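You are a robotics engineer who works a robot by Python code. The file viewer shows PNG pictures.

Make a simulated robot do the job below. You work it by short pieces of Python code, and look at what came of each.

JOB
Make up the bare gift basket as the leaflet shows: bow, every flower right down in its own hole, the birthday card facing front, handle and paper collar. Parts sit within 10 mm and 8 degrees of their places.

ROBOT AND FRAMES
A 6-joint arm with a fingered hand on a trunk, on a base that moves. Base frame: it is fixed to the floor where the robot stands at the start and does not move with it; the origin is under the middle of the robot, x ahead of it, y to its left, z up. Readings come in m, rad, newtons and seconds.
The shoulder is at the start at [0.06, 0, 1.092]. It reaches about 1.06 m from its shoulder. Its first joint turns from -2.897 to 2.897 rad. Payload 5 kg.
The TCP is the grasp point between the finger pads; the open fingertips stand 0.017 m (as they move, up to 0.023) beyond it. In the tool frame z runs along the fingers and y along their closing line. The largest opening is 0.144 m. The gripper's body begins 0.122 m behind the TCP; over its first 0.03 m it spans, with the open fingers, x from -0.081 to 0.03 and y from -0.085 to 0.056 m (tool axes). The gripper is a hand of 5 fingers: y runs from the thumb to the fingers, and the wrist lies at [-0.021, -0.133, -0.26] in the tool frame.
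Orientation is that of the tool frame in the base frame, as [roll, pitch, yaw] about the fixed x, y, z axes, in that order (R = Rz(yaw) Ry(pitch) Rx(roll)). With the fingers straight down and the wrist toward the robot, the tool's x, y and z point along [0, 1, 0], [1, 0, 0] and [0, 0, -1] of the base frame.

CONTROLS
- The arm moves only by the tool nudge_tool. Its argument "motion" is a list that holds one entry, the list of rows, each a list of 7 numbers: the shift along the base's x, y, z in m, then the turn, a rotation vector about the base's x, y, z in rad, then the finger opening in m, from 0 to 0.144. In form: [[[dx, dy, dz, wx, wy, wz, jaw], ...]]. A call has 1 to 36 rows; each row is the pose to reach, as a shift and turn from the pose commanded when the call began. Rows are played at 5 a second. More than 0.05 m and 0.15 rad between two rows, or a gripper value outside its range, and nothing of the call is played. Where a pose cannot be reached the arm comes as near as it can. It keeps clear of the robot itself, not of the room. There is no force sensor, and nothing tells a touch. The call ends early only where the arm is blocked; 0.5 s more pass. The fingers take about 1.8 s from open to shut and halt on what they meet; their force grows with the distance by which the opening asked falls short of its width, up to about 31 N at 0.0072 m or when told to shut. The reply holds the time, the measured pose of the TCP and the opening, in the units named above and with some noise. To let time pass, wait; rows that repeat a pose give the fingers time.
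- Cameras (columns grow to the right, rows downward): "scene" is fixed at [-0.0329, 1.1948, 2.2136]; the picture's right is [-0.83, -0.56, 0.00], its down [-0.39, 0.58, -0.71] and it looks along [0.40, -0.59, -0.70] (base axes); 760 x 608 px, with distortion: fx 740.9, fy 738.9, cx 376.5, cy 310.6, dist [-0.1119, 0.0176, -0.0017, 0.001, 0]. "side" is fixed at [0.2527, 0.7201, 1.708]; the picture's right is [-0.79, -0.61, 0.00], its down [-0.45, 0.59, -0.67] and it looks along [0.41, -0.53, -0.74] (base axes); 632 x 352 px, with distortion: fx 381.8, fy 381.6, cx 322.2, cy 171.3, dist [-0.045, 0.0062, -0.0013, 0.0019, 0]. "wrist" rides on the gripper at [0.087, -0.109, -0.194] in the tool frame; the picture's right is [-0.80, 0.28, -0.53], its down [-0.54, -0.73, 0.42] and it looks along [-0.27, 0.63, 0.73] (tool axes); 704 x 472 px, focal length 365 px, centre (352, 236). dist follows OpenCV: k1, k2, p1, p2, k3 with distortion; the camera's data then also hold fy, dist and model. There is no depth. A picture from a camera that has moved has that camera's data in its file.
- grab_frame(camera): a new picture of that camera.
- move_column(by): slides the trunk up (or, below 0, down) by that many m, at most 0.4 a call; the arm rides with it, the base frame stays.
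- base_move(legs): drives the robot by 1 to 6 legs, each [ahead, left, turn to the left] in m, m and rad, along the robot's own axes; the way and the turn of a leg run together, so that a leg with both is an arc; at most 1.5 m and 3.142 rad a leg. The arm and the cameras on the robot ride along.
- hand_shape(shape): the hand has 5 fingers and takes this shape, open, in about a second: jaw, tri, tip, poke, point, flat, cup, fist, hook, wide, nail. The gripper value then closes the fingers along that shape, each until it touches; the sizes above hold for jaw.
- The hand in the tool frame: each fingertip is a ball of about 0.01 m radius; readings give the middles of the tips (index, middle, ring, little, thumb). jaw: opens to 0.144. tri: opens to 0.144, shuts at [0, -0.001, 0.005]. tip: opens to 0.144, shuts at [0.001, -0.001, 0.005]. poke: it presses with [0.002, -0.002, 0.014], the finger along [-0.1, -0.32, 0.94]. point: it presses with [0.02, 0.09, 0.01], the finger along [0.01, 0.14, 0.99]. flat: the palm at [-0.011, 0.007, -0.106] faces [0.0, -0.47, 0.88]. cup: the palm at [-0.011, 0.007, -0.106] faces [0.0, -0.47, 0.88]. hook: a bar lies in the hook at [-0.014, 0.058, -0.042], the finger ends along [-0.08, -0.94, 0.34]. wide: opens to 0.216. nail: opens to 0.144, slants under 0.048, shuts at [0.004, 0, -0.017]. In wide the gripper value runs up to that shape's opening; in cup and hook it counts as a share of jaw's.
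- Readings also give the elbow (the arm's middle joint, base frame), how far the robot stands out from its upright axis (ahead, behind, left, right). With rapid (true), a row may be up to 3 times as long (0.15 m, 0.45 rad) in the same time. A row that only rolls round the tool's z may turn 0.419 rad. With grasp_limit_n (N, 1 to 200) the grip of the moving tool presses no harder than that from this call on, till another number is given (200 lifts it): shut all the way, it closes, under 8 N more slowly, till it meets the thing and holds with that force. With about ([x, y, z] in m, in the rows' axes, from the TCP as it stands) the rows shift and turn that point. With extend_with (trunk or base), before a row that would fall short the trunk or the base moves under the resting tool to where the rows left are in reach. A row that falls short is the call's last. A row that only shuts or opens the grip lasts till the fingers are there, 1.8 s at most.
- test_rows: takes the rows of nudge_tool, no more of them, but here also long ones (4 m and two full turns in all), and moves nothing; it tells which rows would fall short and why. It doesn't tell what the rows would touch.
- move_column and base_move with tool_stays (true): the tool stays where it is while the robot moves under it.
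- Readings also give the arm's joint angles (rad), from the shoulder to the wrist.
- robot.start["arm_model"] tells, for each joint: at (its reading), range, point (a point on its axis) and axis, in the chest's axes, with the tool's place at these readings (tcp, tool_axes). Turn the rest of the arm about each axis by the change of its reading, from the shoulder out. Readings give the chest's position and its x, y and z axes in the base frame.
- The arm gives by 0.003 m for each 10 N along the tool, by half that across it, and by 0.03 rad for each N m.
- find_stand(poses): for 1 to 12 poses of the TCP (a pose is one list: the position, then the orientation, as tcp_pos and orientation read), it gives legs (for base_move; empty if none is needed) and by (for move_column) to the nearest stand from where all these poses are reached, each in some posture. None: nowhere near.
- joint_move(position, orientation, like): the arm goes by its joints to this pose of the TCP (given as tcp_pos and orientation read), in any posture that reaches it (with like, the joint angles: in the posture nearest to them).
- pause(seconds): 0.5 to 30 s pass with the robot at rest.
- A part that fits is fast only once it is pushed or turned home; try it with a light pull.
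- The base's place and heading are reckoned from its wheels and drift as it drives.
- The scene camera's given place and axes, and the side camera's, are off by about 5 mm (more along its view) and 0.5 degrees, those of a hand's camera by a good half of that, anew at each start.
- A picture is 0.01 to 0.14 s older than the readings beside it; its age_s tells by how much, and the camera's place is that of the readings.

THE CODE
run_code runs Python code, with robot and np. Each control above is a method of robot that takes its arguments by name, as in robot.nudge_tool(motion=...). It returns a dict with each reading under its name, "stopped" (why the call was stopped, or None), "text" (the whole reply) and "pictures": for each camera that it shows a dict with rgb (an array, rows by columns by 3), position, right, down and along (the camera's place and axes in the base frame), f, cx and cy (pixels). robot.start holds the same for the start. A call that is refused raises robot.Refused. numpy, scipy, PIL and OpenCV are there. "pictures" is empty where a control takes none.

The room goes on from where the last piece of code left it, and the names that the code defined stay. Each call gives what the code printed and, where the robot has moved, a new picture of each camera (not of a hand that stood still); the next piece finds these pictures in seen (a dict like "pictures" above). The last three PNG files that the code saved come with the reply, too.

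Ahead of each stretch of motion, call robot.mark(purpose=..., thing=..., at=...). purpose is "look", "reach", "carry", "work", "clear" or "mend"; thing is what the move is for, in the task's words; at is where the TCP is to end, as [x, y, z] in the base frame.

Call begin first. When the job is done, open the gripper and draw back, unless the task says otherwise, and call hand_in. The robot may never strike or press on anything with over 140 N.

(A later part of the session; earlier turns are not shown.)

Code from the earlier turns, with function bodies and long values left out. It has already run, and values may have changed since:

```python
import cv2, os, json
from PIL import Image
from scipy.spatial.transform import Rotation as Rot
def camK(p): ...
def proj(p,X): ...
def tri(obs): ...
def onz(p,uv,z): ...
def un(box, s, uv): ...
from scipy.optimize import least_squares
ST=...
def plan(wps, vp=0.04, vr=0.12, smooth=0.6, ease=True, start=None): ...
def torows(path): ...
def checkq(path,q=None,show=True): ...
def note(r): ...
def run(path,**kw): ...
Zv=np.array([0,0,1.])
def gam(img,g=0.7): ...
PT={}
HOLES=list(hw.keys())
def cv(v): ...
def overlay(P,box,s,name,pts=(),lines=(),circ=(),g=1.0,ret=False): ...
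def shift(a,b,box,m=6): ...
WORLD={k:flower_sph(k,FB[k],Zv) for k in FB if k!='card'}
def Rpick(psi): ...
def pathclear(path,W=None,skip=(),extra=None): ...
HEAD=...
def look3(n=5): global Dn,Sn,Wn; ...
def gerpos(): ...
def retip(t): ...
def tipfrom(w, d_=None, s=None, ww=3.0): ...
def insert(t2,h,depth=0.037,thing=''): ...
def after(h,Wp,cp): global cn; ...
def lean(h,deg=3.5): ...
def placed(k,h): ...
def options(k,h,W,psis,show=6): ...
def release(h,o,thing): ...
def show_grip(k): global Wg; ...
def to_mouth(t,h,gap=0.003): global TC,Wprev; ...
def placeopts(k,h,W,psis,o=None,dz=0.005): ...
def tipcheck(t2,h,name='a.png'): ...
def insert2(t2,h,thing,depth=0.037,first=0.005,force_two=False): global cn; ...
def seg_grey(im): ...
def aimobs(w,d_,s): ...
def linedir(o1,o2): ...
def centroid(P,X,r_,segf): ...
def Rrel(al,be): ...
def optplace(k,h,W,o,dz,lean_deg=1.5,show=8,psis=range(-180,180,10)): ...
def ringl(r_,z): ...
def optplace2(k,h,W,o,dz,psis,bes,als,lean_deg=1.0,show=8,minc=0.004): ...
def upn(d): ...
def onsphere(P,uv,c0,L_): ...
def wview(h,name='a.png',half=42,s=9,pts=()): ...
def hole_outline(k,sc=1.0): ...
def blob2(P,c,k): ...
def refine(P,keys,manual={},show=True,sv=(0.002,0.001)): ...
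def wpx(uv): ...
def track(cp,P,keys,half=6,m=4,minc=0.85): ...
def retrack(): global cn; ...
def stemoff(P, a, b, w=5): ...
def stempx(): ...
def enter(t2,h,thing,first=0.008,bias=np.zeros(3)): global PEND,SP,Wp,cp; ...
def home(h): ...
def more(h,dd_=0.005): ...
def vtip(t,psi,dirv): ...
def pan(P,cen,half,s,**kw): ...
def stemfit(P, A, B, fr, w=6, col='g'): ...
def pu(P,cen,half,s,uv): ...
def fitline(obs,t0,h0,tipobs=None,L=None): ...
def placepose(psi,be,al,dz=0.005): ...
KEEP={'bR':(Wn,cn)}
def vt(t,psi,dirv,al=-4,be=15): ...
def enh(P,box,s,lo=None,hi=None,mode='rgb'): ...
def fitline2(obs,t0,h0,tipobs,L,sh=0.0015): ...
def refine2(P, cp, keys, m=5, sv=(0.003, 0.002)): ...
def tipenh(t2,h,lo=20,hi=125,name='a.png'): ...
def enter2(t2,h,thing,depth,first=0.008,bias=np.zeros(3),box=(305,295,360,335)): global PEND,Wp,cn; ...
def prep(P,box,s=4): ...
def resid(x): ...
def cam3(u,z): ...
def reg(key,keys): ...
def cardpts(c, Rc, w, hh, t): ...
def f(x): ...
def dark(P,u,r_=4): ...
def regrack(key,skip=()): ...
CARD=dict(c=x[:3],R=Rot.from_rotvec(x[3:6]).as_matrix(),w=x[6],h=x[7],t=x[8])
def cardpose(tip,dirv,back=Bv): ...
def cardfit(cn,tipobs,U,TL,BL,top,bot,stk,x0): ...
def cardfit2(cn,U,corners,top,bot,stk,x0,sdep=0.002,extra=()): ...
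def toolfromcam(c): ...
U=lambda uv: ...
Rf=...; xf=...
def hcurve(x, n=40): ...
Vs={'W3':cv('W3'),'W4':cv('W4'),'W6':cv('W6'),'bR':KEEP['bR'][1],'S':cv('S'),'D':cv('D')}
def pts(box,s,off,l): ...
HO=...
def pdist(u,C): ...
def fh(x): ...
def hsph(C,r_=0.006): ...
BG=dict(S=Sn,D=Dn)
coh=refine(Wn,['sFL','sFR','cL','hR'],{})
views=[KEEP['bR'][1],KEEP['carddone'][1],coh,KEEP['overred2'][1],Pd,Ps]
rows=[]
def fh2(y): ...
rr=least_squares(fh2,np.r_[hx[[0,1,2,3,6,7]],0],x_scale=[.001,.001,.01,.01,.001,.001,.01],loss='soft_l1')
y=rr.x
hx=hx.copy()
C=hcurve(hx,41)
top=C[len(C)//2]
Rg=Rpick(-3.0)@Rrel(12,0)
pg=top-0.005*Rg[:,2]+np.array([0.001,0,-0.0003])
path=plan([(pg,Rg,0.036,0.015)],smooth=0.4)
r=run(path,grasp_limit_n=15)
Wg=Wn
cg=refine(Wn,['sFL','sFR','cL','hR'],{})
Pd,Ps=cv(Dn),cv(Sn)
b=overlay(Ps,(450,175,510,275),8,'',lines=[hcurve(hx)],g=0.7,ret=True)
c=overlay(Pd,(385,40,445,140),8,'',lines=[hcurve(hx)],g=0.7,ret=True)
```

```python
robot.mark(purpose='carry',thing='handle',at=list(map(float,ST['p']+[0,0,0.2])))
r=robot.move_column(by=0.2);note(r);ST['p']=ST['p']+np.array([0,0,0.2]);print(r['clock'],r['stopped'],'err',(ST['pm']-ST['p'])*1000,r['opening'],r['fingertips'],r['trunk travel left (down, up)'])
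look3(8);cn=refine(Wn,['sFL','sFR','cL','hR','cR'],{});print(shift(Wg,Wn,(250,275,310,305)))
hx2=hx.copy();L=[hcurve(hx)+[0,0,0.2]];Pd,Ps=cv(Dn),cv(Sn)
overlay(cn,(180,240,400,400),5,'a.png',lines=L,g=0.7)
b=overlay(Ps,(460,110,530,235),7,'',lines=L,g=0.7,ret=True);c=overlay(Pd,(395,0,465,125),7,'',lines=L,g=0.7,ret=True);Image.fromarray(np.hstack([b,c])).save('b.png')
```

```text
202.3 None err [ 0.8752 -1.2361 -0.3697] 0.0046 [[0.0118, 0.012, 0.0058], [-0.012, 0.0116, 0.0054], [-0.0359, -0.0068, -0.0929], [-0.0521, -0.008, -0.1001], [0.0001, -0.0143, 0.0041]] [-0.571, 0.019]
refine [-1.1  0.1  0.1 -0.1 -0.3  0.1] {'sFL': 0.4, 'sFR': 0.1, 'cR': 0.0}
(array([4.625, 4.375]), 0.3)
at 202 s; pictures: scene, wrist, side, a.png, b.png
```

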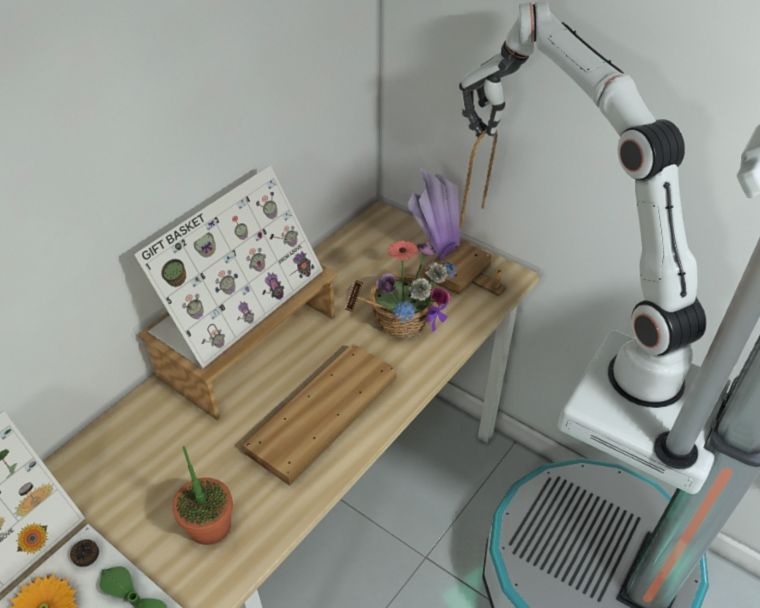

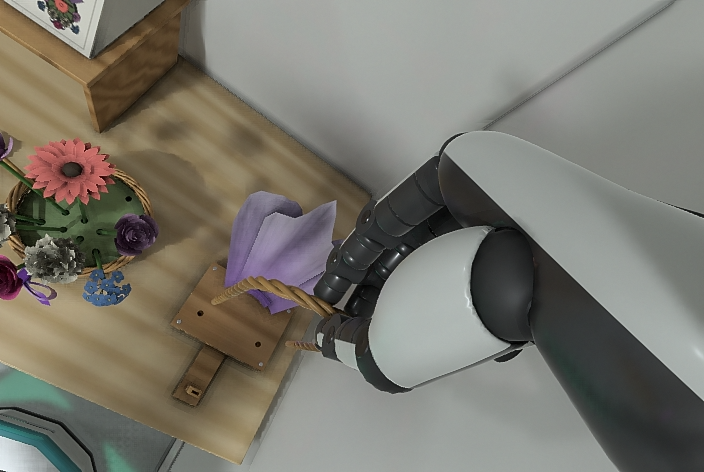

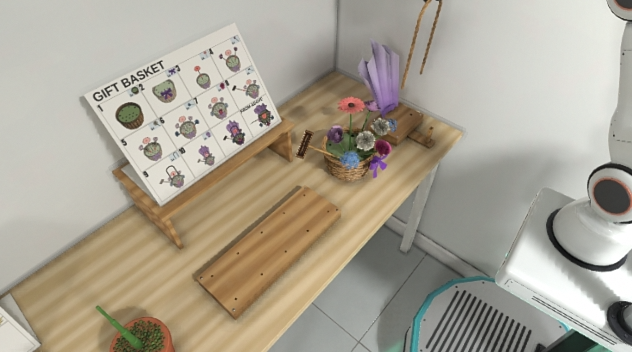

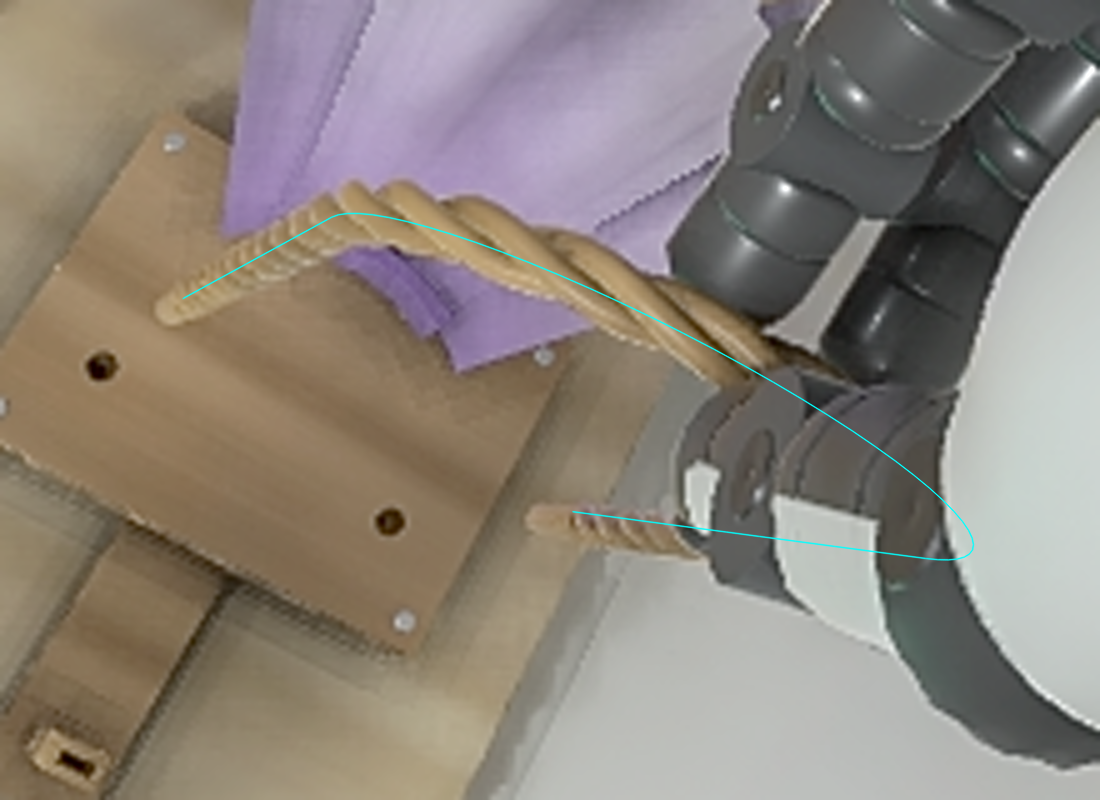

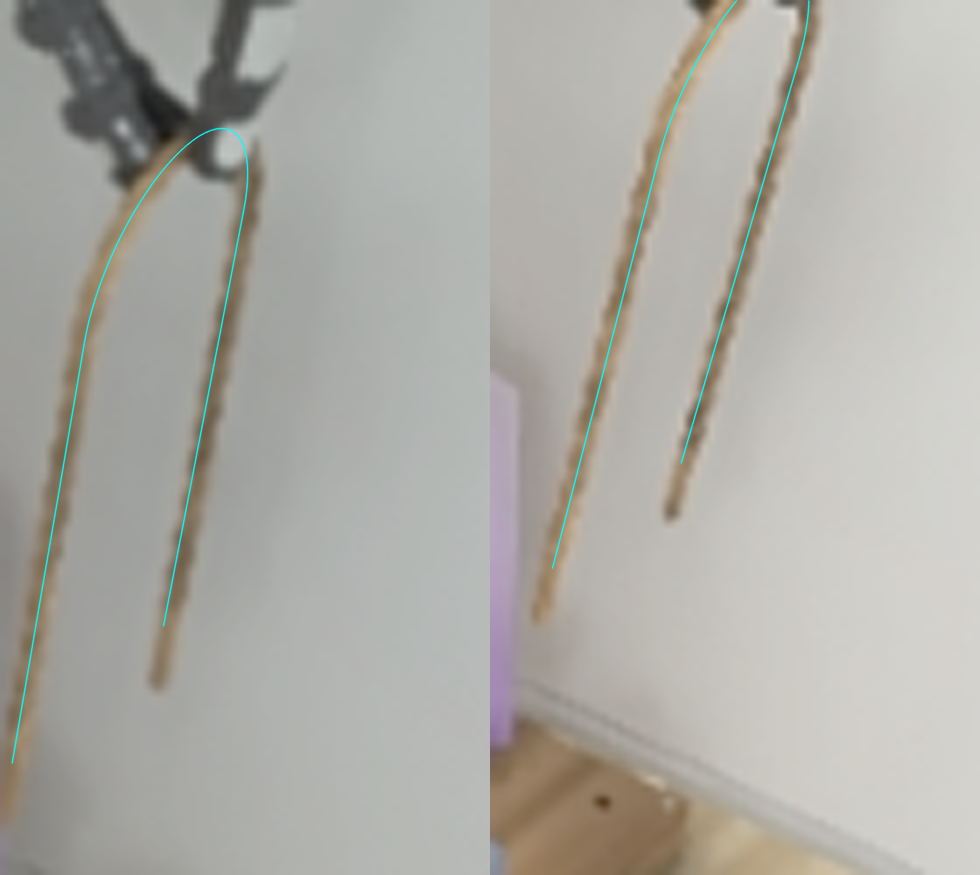

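```python
fL,_=tri([(cn,un((180,240),5,(170,312))),(Ps,un((460,110),7,(8,817))),(Pd,un((395,0),7,(50,618)))]);fR,_2=tri([(cn,un((180,240),5,(541,521))),(Ps,un((460,110),7,(157,684))),(Pd,un((395,0),7,(181,514)))])
print(fL,_,fR,_2,np.linalg.norm(fL-fR))
def ring(X,ax,r_):
    u=np.cross(ax,[1,0,0]);u/=np.linalg.norm(u);v=np.cross(ax,u);t=np.linspace(0,2*np.pi,30)[:,None];return X+r_*(u*np.cos(t)+v*np.sin(t))
up=np.array([-0.06,0,1.]);up/=np.linalg.norm(up)
rows=[np.hstack([pan(P,X,14,14,g=0.7,pts=[X],lines=[ring(X,up,0.0035)]) for P in(cn,Pd,Ps)]) for X in(fL,fR)];Image.fromarray(np.vstack(rows)).save('a.png')
```

```text
[ 0.6534 -0.2059  1.0061] [array([ 0.1, -0.3]), array([-0.3,  0.1]), array([ 0.3, -0. ])] [ 0.6474 -0.3164  1.004 ] [array([ 0. , -0.7]), array([ 0.3, -0.1]), array([0.1, 0.1])] 0.11064286137249195
at 202 s; pictures: a.png
```

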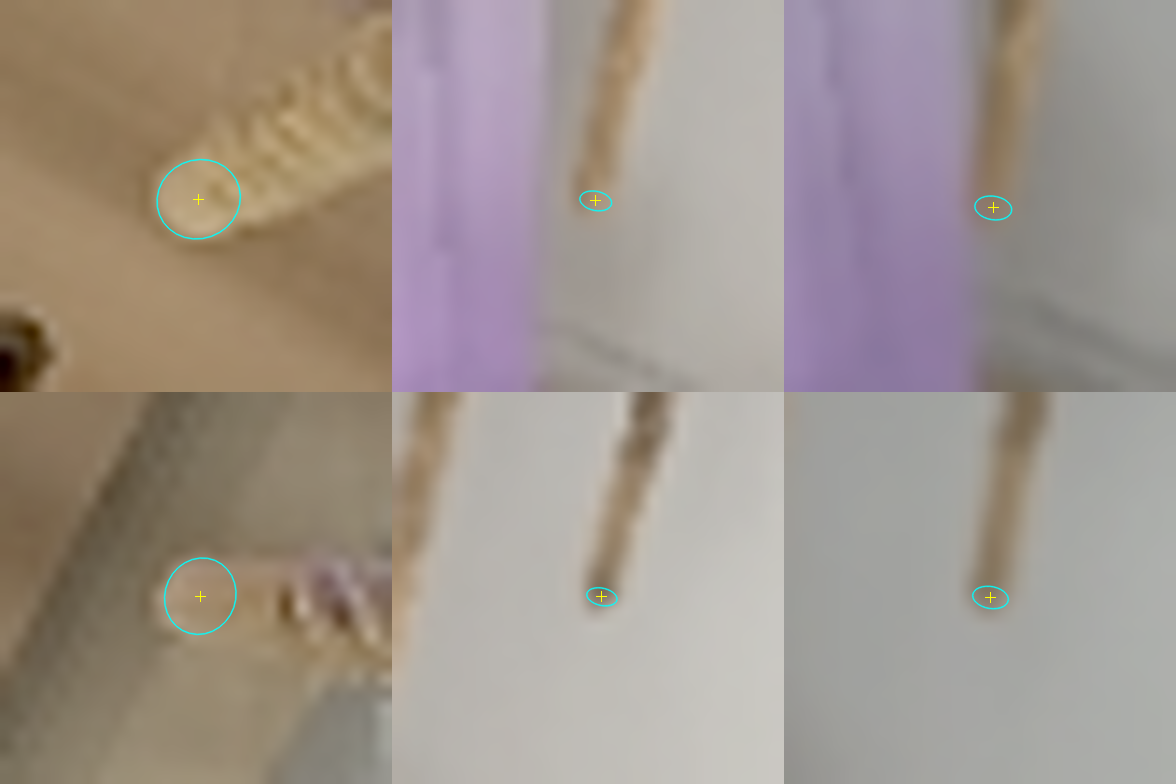

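```python
def hmodel(fc,R,H=0.2735,n=40):
    t=np.linspace(0,np.pi,n);hl=H-0.055;arch=np.c_[0*t,0.055*np.cos(t),hl+0.055*np.sin(t)];leg=np.linspace(0,hl,14)[:-1]
    return fc+np.vstack([np.c_[0*leg,0.055+0*leg,leg],arch,np.c_[0*leg,-0.055+0*leg,leg][::-1]])@R.T
def hfit(lines,feet,x0,prior=None):
    def f(x):
        C=hmodel(x[:3],Rot.from_rotvec(x[3:6]).as_matrix(),x[6]);r=[]
        for P,us,sg in lines:Cp=proj(P,C);r+=[pdist(u,Cp)/sg for u in us]
        for P,i,u,sg in feet:r+=list((proj(P,C[i])[0]-u)/sg)
        r.append((x[6]-0.2738)/0.0015)
        if prior is not None:r+=list((x[:6]-x0[:6])/prior)
        return np.array(r)
    rr=least_squares(f,x0,x_scale=0.001,loss='soft_l1');print(np.round(rr.fun,1),np.round(np.sqrt(np.diag(np.linalg.inv(rr.jac.T@rr.jac))),4));return rr.x
lines=[(cn,pts((180,240),5,0,[(365,213),(460,232),(560,270),(660,325),(690,538),(270,262)]),1.0),(Ps,pts((460,110),7,0,[(88,320),(130,208),(250,200),(210,410),(45,560)]),0.4),(Pd,pts((395,0),7,490,[(655,160),(700,50),(800,60),(735,290),(595,400)]),0.4)]
feet=[(cn,0,un((180,240),5,(170,312)),0.3),(cn,-1,un((180,240),5,(539,521)),0.4),(Ps,0,un((460,110),7,(8,819)),0.5),(Ps,-1,un((460,110),7,(157,685)),0.3),(Pd,0,un((395,0),7,(50,620)),0.3),(Pd,-1,un((395,0),7,(181,516)),0.3)]
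xh=hfit(lines,feet,np.r_[(fL+fR)/2,0,-0.06,-0.05,0.2738]);print(xh,np.degrees(xh[3:6]));Rh=Rot.from_rotvec(xh[3:6]).as_matrix();HH=xh[6]
pt,Rt_=toolfromcam(cn);print((pt-ST['p'])*1000,np.degrees(Rot.from_matrix(Rt_@ST['R'].T).as_rotvec()))
# handle pose in the (seen) tool frame and in the camera frame
HIN=dict(p=Rt_.T@(xh[:3]-pt),R=Rt_.T@Rh);K,dd,R,c=camK(cn);HCAM=dict(p=R@(xh[:3]-c),R=R@Rh);Wh0=Wn
lv=PT['hL']-PT['hR'];lv[2]=0;lv/=np.linalg.norm(lv);RH=np.c_[np.cross(lv,Zv),lv,Zv];hc=(PT['hL']+PT['hR'])/2
def hpose(fc,R=None,HIN=HIN):
    R=(RH if R is None else R)@HIN['R'].T;return np.array(fc)-R@HIN['p'],R
WORLD.pop('handle',None);ex=np.array([[*(HIN['p']+HIN['R']@(np.array(s[:3]))),0.0055] for s in hsph(hmodel(np.zeros(3),np.eye(3),HH,16))])
wps=[(*hpose([0.662,-0.215,1.055]),None,0.035),(*hpose([0.70,-0.11,1.082]),None,0.04),(*hpose(hc+[0.004,-0.015,0.2]),None,0.035),(*hpose(hc+[0.004,0,0.155]),None,0.025),(*hpose(hc+[0.002,0,0.06]),None,0.03),(*hpose(hc+[0,0,0.016]),None,0.015)]
path=plan(wps);Q=checkq(path);o=pathclear(path,extra=ex);print([(a_[0],a_[2]) for a_ in o]);print(np.round([p+R@HIN['p'] for p,R,o_ in path],3))
print(robot.test_rows(motion=[torows(path)])['text'][:100])
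```

```text
[ 0.1  0.   0.1  1.7 -0.1  1.   0.  -1.2 -0.5  0.1 -1.2 -0.7 -0.3  0.5  0.5 -0.7  0.3 -0.4 -0.3 -1.1 -0.6  0.4  1.2 -0.2  0.9  0.3  0.5  0.  -0. ] [0.0003 0.0004 0.0007 0.006  0.0026 0.0047 0.0014]
[ 0.6502 -0.261   1.0042  0.0048 -0.0527 -0.0613  0.2738] [ 0.2729 -3.0205 -3.514 ]
[ 1.3867 -0.9183 -0.4091] [ 0.3616 -0.1709  0.1841]
n 18 maxerr 0.0028 maxstep 0.26 min|q5| 1.27 end [ 0.03  0.47  0.    1.2  -0.36  1.27 -0.34]
min clearance (0.007, 'held', 'rim') row 17 of 18
[(0.078, 'collar'), (0.073, 'in_pR'), (0.057, 'in_pR'), (0.042, 'in_pR'), (0.041, 'in_pR'), (0.034, 'in_ger'), (0.029, 'in_ger'), (0.028, 'in_ger'), (0.023, 'in_ger'), (0.017, 'in_ger'), (0.013, 'in_ger'), (0.012, 'in_ger'), (0.011, 'in_ger'), (0.011, 'in_ger'), (0.011, 'in_ger'), (0.011, 'in_ger'), (0.009, 'rim'), (0.007, 'rim')]
[[ 0.65  -0.253  1.014]
 [ 0.656 -0.235  1.033]
 [ 0.664 -0.21   1.052]
 [ 0.675 -0.178  1.064]
 [ 0.688 -0.143  1.073]
 [ 0.7   -0.109  1.079]
 [ 0.712 -0.077  1.08 ]
 [ 0.723 -0.045  1.077]
 [ 0.731 -0.02   1.07 ]
 [ 0.733 -0.008  1.051]
 [ 0.733 -0.002  1.027]
 [ 0.733 -0.001  0.999]
 [ 0.732 -0.001  0.971]
 [ 0.732 -0.001  0.944]
 [ 0.731 -0.001  0.925]
 [ 0.73  -0.001  0.91 ]
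 [ 0.73  -0.001  0.898]
 [ 0.73  -0.001  0.892]]
would fall short: row 8, 9 (row 8: the arm is stretched; short by 0.021 m and 0.0 rad; another postu
at 202 s; pictures: scene, wrist, side
```

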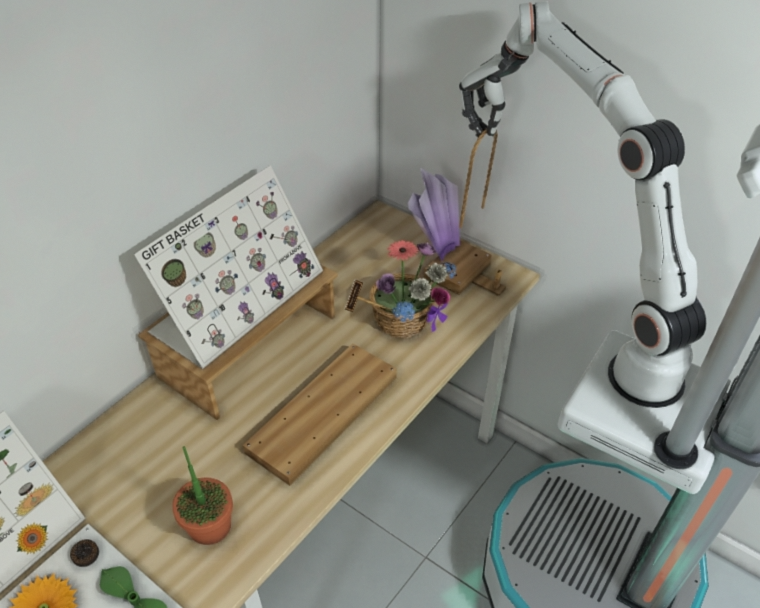

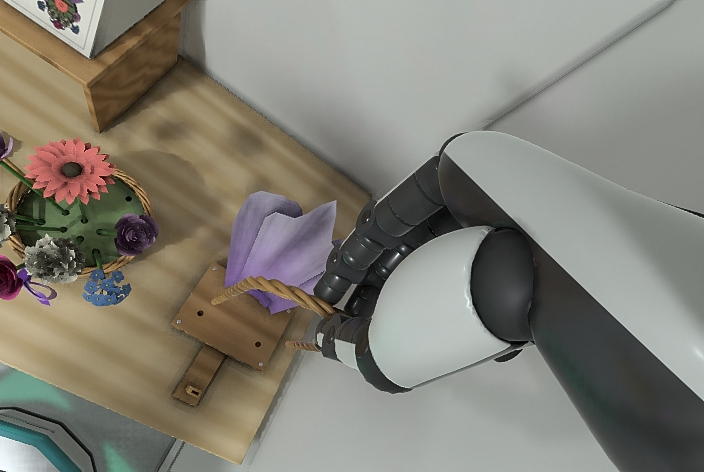

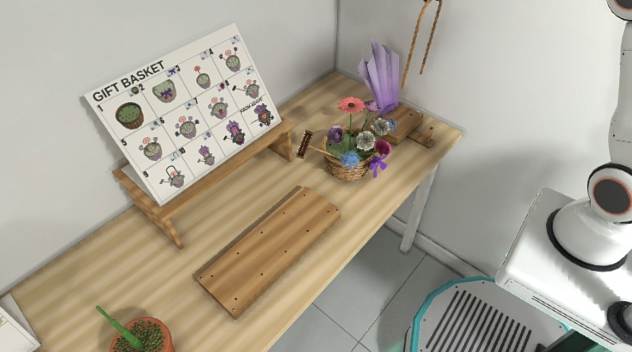

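```python
tl=lambda deg:Rot.from_rotvec(-np.radians(deg)*lv).as_matrix()@RH
wps=[(*hpose([0.668,-0.215,1.05],tl(7)),None,0.035),(*hpose([0.71,-0.11,1.078],tl(12)),None,0.04),(*hpose(hc+[0.01,-0.012,0.195],tl(13)),None,0.035),(*hpose(hc+[0.012,0,0.15],tl(9)),None,0.025),(*hpose(hc+[0.003,0,0.06],tl(1.5)),None,0.028),(*hpose(hc+[0,0,0.018]),None,0.015)]
path=plan(wps);Q=checkq(path);print(np.round(Q[:,3],2));o=pathclear(path,extra=ex);print([(a_[0],a_[2]) for a_ in o])
tr=robot.test_rows(motion=[torows(path)])['text'];print(tr[:100])
if tr.startswith('every') and min(a_[0] for a_ in o)>0.005:
    robot.mark(purpose='carry',thing='handle',at=list(map(float,path[-1][0])))
    r=run(path);print(r['fingertips']);look3(10);cn=cv(Wn);print(shift(Wh0,Wn,(262,282,300,298)));Pd,Ps=cv(Dn),cv(Sn)
    overlay(cn,(170,240,400,420),5,'a.png',pts=[PT[k] for k in HOLES],g=0.7)
    a_=[pan(P,hc+[0,0,0.03],hf,s,g=0.7) for P,hf,s in((Pd,35,11),(Ps,35,11))];Image.fromarray(np.hstack(a_)).save('b.png')
```

```text
n 17 maxerr 0.0000 maxstep 0.09 min|q5| 1.28 end [ 0.03  0.47  0.    1.19 -0.36  1.28 -0.35]
[1.05 1.08 1.11 1.15 1.2  1.23 1.25 1.26 1.26 1.24 1.22 1.2  1.19 1.17 1.16 1.18 1.19 1.19]
min clearance (0.008, 'held', 'rim') row 16 of 17
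[(0.077, 'collar'), (0.066, 'in_pR'), (0.047, 'in_pR'), (0.035, 'in_pR'), (0.036, 'in_ger'), (0.026, 'in_ger'), (0.025, 'in_ger'), (0.022, 'in_ger'), (0.02, 'in_ger'), (0.017, 'in_ger'), (0.013, 'in_ger'), (0.011, 'in_ger'), (0.01, 'in_ger'), (0.01, 'in_ger'), (0.01, 'in_ger'), (0.01, 'rim'), (0.008, 'rim')]
every row is in reach
fingertips at the last pose, as now bent (base frame): [[0.743, 0.011, 1.165],
t 206.7 stop None tcp [ 0.7336 -0.0008  1.1714] err mm [ 0.8 -0.6 -0.3] rot deg [ 0.   -0.33 -0.06] open 0.0046 q [ 0.03  0.47  0.    1.19 -0.36  1.28 -0.35]
[[0.0118, 0.012, 0.0058], [-0.012, 0.0116, 0.0054], [-0.0359, -0.0068, -0.0929], [-0.0521, -0.008, -0.1001], [0.0001, -0.0143, 0.0041]]
(array([-0.25,  0.  ]), 0.62)
at 207 s; pictures: scene, wrist, side, a.png, b.png
```

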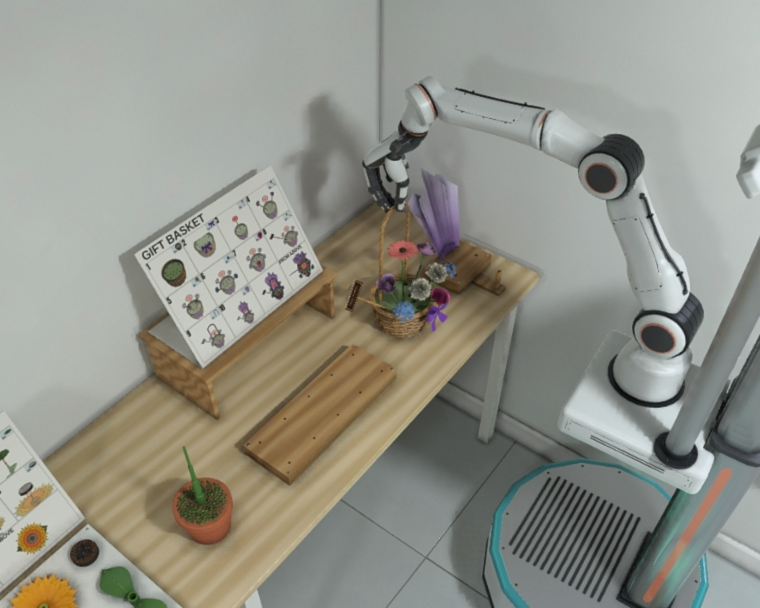

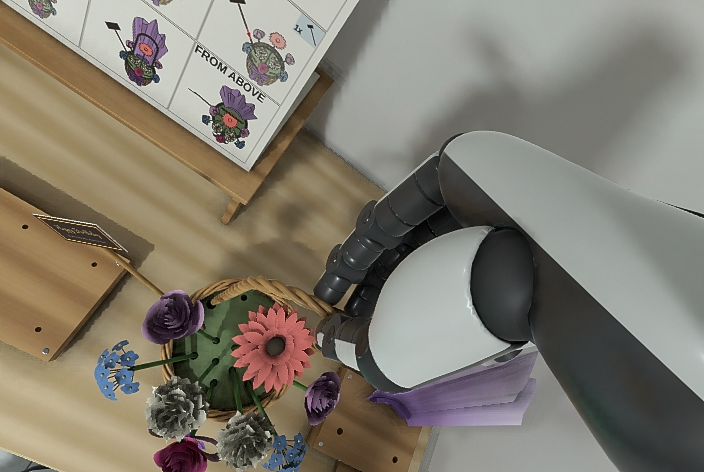

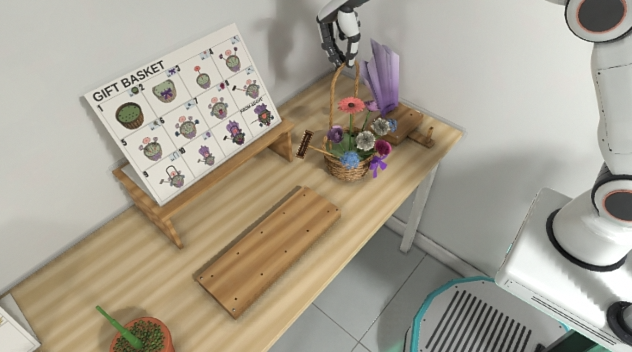

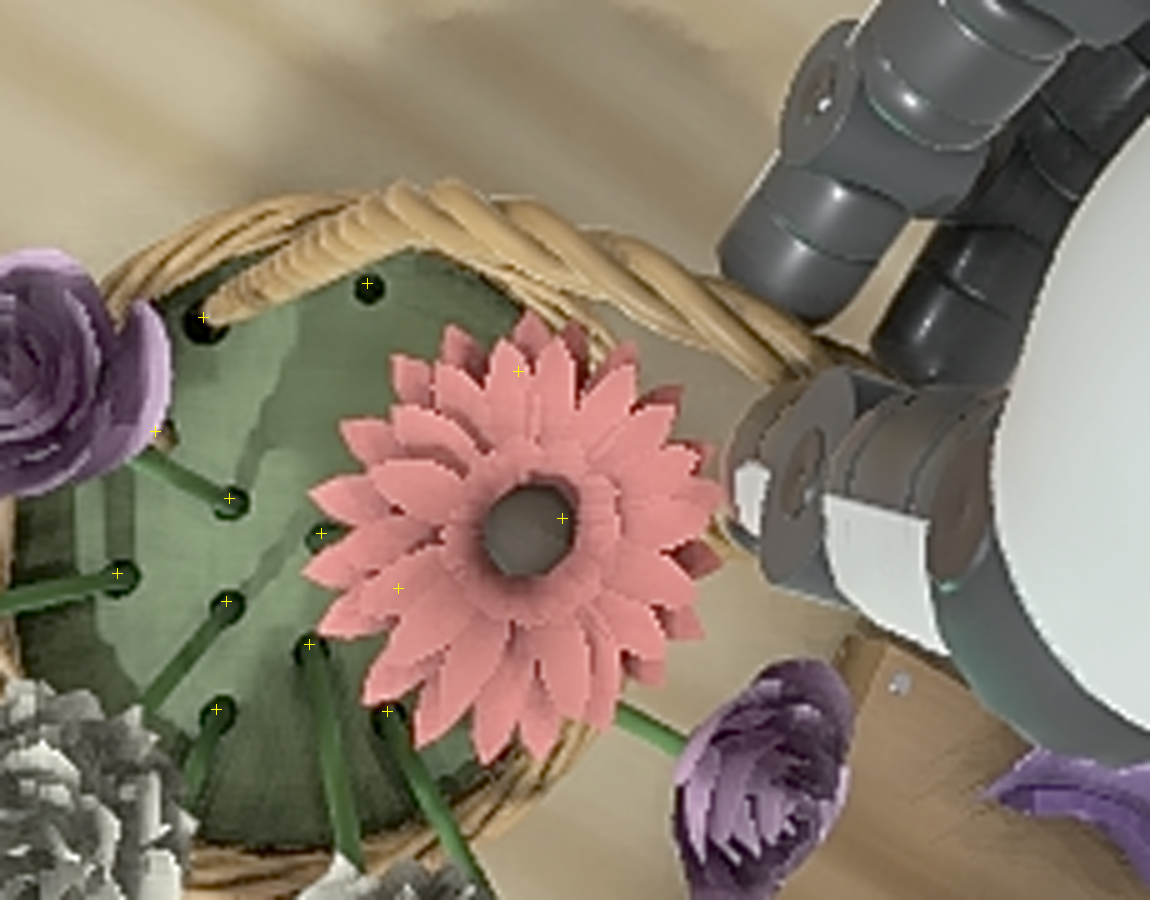

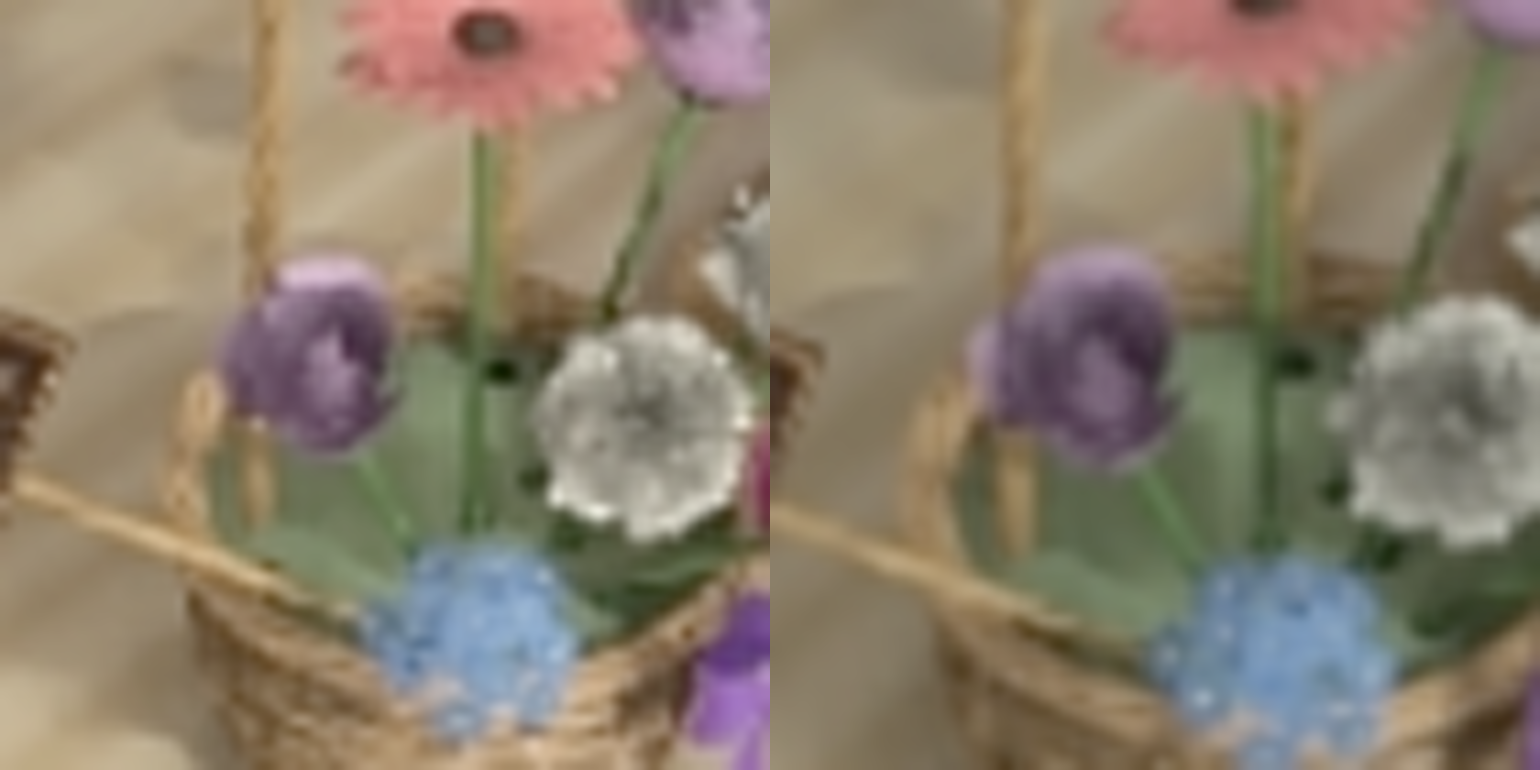

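```python
U=lambda uv:np.array(un((170,240),5,uv));c0=cv(Wn)
man={'cL':dark(Wn,U((369,289)),4),'pL':U((231,502)),'bL':U((121,578)),'gL':U((228,606)),'red':U((218,713)),'gR':U((311,650)),'hL':U((206,322))}
for k in('rk_red','rk_p2'):man[k]=dark(Wn,proj(c0,PT[k])[0],4)
cn=refine(Wn,['rsFR'],man)
def hnow(cn):
    K,dd,R,c=camK(cn);fc=c+R.T@HCAM['p'];Rh=R.T@HCAM['R'];C=hmodel(fc,Rh,HH)
    print('L off',np.round((C[0]-PT['hL'])*1000,1),'R off',np.round((C[-1]-PT['hR'])*1000,1),'rot',np.round(np.degrees(Rot.from_matrix(Rh@RH.T).as_rotvec()),2));return fc,Rh,C
def hview(cn,C,name='a.png'):
    Pd,Ps=cv(Dn),cv(Sn);rows=[[],[]]
    for P,X,hf,s in((cn,PT['hL'],20,10),(Pd,PT['hL']+[0,0,0.015],12,16),(Ps,PT['hL']+[0,0,0.015],12,16),(Pd,PT['hR']+[0,0,0.015],12,16),(Ps,PT['hR']+[0,0,0.015],12,16)):
        rows[0].append(pan(P,X,hf,s,g=0.65)[:384,:384]);rows[1].append(pan(P,X,hf,s,g=0.65,lines=[C[:5],C[-5:],ring(C[0],Zv,0.0035),ring(C[-1],Zv,0.0035),ring(PT['hL'],Zv,0.0055),ring(PT['hR'],Zv,0.0055)])[:384,:384])
    Image.fromarray(np.vstack([np.hstack(r_) for r_ in rows])).save(name)
fc,Rh,C=hnow(cn);hview(cn,C)
```

```text
refine [-1.4  0.6  1.8 -0.7 -0.7  0.4] {'rsFR': 0.7, 'cL': 0.3, 'pL': 0.1, 'bL': 0.4, 'gL': 0.0, 'red': 0.2, 'gR': 0.2, 'hL': 0.1, 'rk_red': 0.3, 'rk_p2': 0.5}
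L off [ 2.  -0.8 17.2] R off [ 2.  -0.6 17.3] rot [-0.06 -0.21  0.01]
at 207 s; pictures: a.png
```

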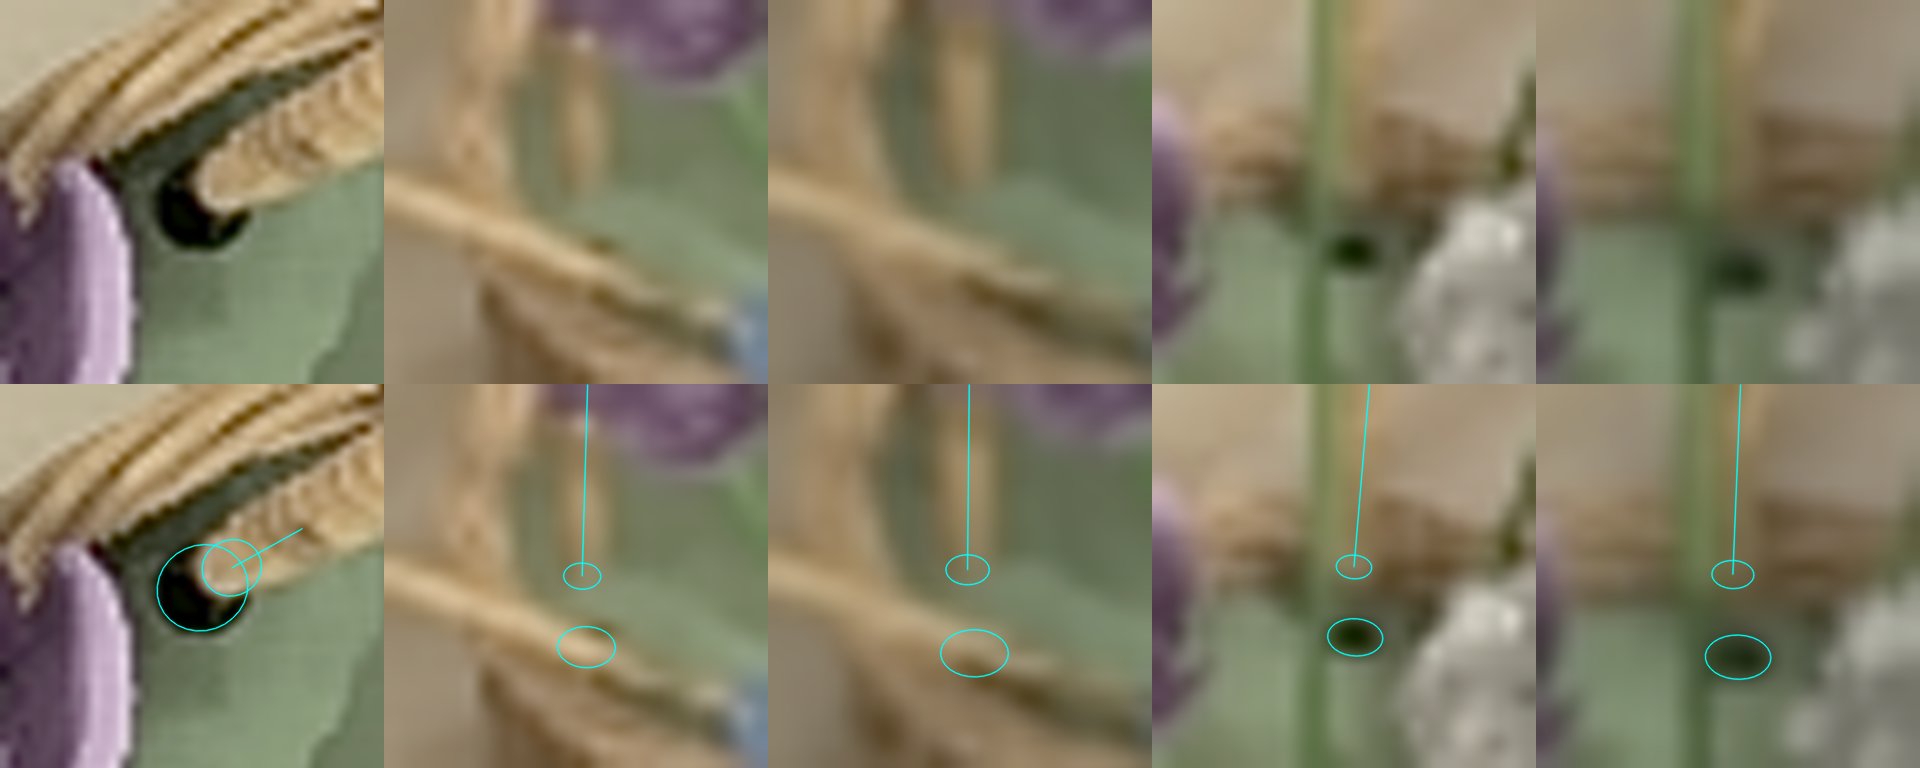

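```python
dl=np.array([-0.0017,0.0002,0]);p1=ST['p']+dl;h0=0.0172;PEND=p1-[0,0,h0+0.037]
robot.mark(purpose='work',thing='handle',at=list(map(float,PEND)))
Wq=Wn;r=run(plan([(p1-[0,0,0.008],ST['R'],None,0.006),(p1-[0,0,h0+0.008],ST['R'],None,0.004)],smooth=0.35));cp=cn;look3(8)
TRK=['cL','pL','bL','gL','red','gR','rk_red','rk_p2','rsFR'];cn=refine2(Wn,cp,TRK);fc,Rh,C=hnow(cn);hview(cn,C);print(shift(Wq,Wn,(262,282,300,298)),shift(Wq,Wn,(222,286,246,298)),r['fingertips'])
```

```text
t 208.6 stop None tcp [ 0.7332 -0.0006  1.1469] err mm [ 2.1 -0.6  0.4] rot deg [-0.04 -0.1  -0.  ] open 0.0046 q [ 0.03  0.47  0.    1.25 -0.34  1.21 -0.32]
refine [-0.8 -0.4  0.5 -0.5 -0.4  1. ] {'cL': 0.3, 'pL': 0.1, 'bL': 0.1, 'gL': 0.1, 'red': 0.2, 'gR': 1.1, 'rk_red': 0.0, 'rk_p2': 0.1}
L off [-0.3  0.1 -7.7] R off [-0.2  0.2 -7.5] rot [-0.13 -0.17  0.05]
(array([-0.25 , -0.125]), 0.69) (array([ 3.625, -2.125]), 0.84) [[0.0118, 0.012, 0.0058], [-0.012, 0.0116, 0.0054], [-0.0359, -0.0068, -0.0929], [-0.0521, -0.008, -0.1001], [0.0001, -0.0143, 0.0041]]
at 209 s; pictures: scene, wrist, side, a.png
```

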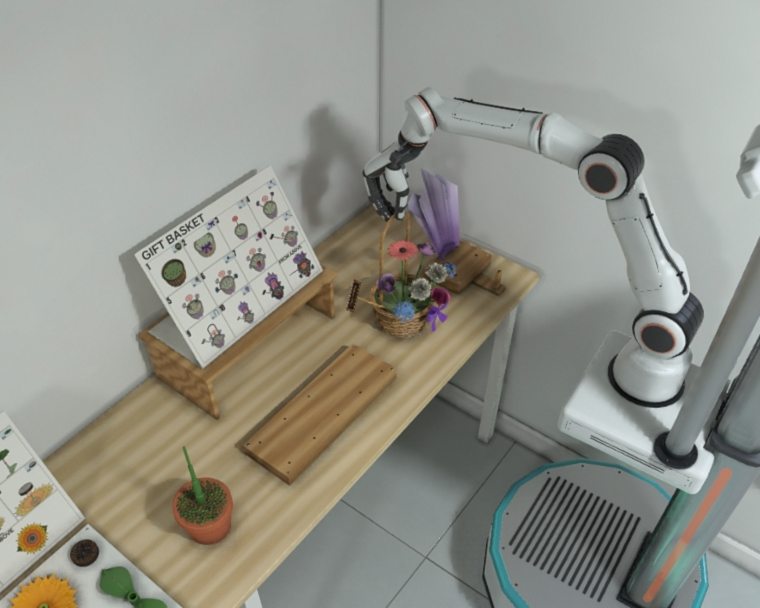

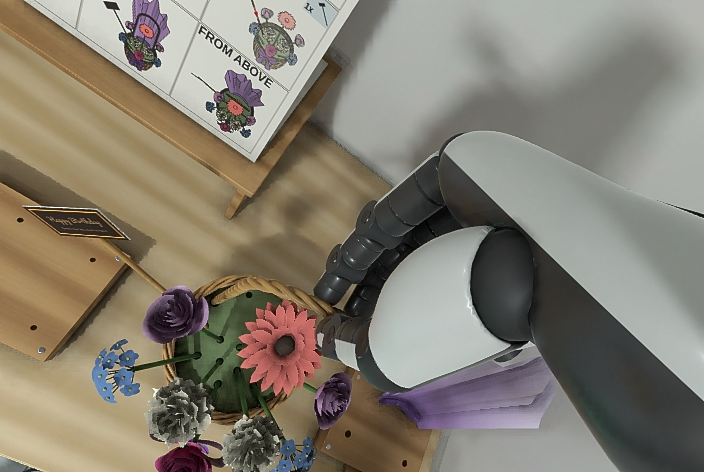

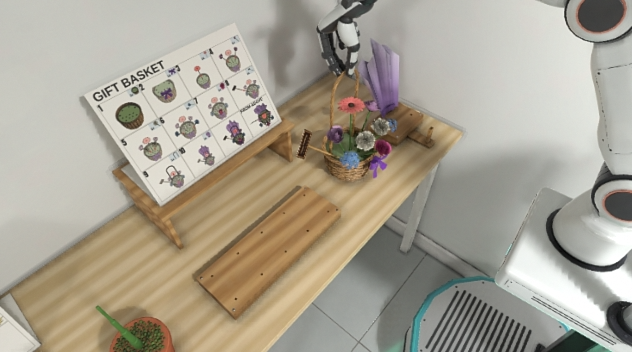

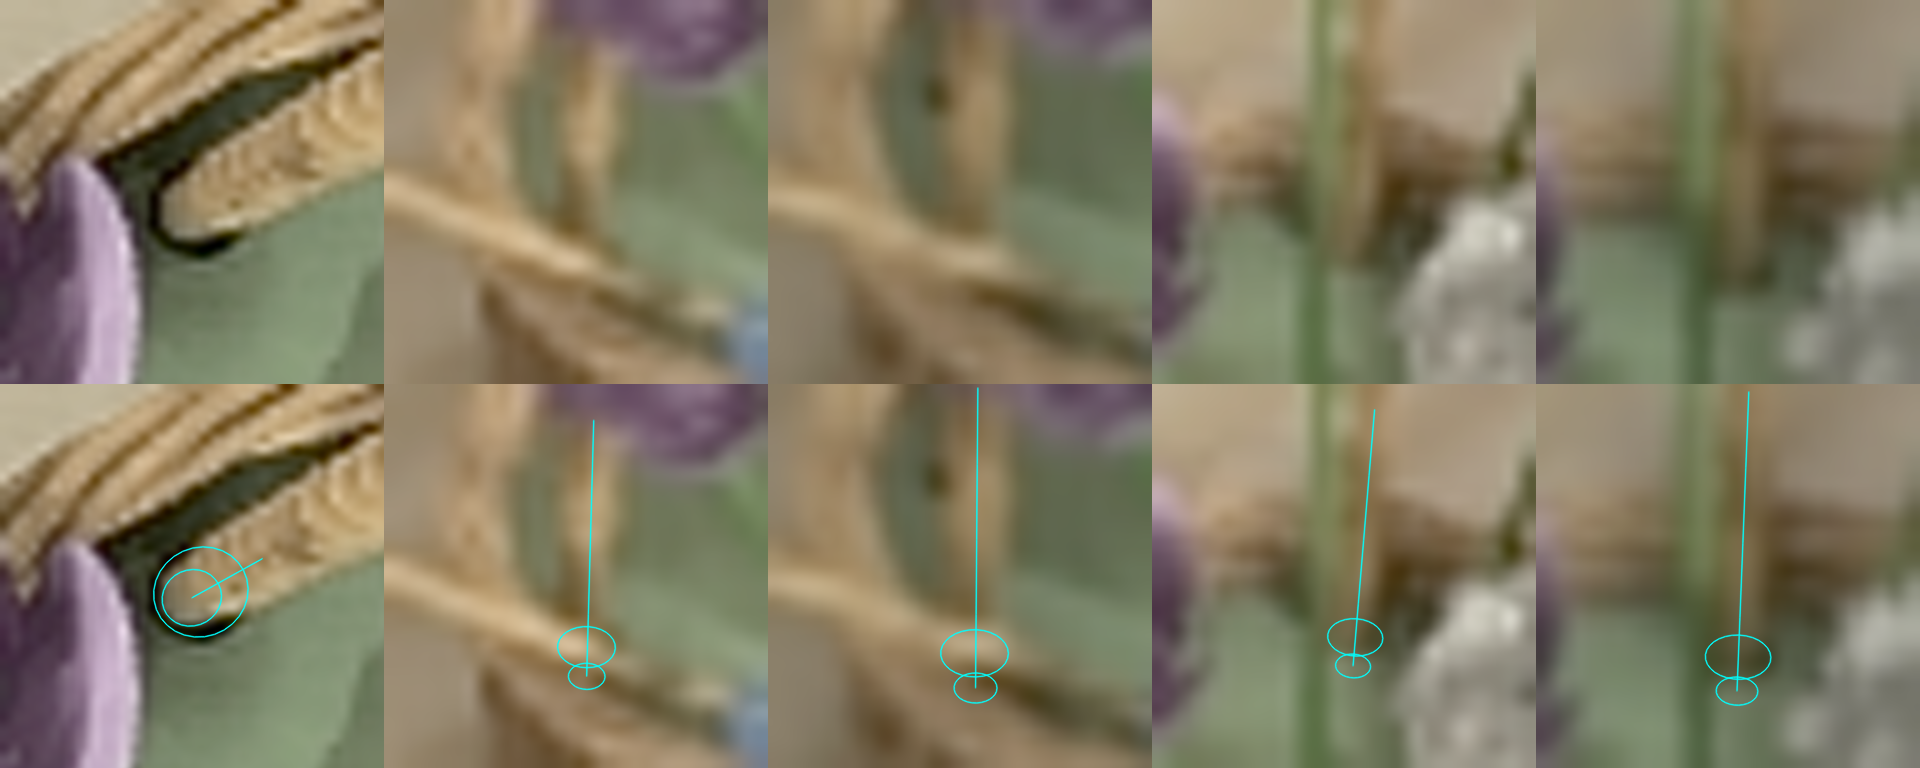

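```python
C0=cardpts(xf[:3],Rf,CARD['w'],CARD['h'],CARD['t']);quad=lambda C:[np.array([C[k] for k in('TL','TR','BR','BL','TL')])]
a=overlay(cp,(15,190,175,300),6,'',lines=quad(C0),g=0.7,ret=True);b=overlay(cn,(15,190,175,300),6,'',lines=quad(C0),g=0.7,ret=True);Image.fromarray(np.vstack([a,b])).save('a.png')
a=[pan(P,xf[:3],22,10,g=0.7,lines=quad(C0)) for P in(cv(BG['D']),cv(Dn),cv(BG['S']),cv(Sn))];Image.fromarray(np.hstack(a)).save('b.png')
```

```text
at 209 s; pictures: a.png, b.png
```

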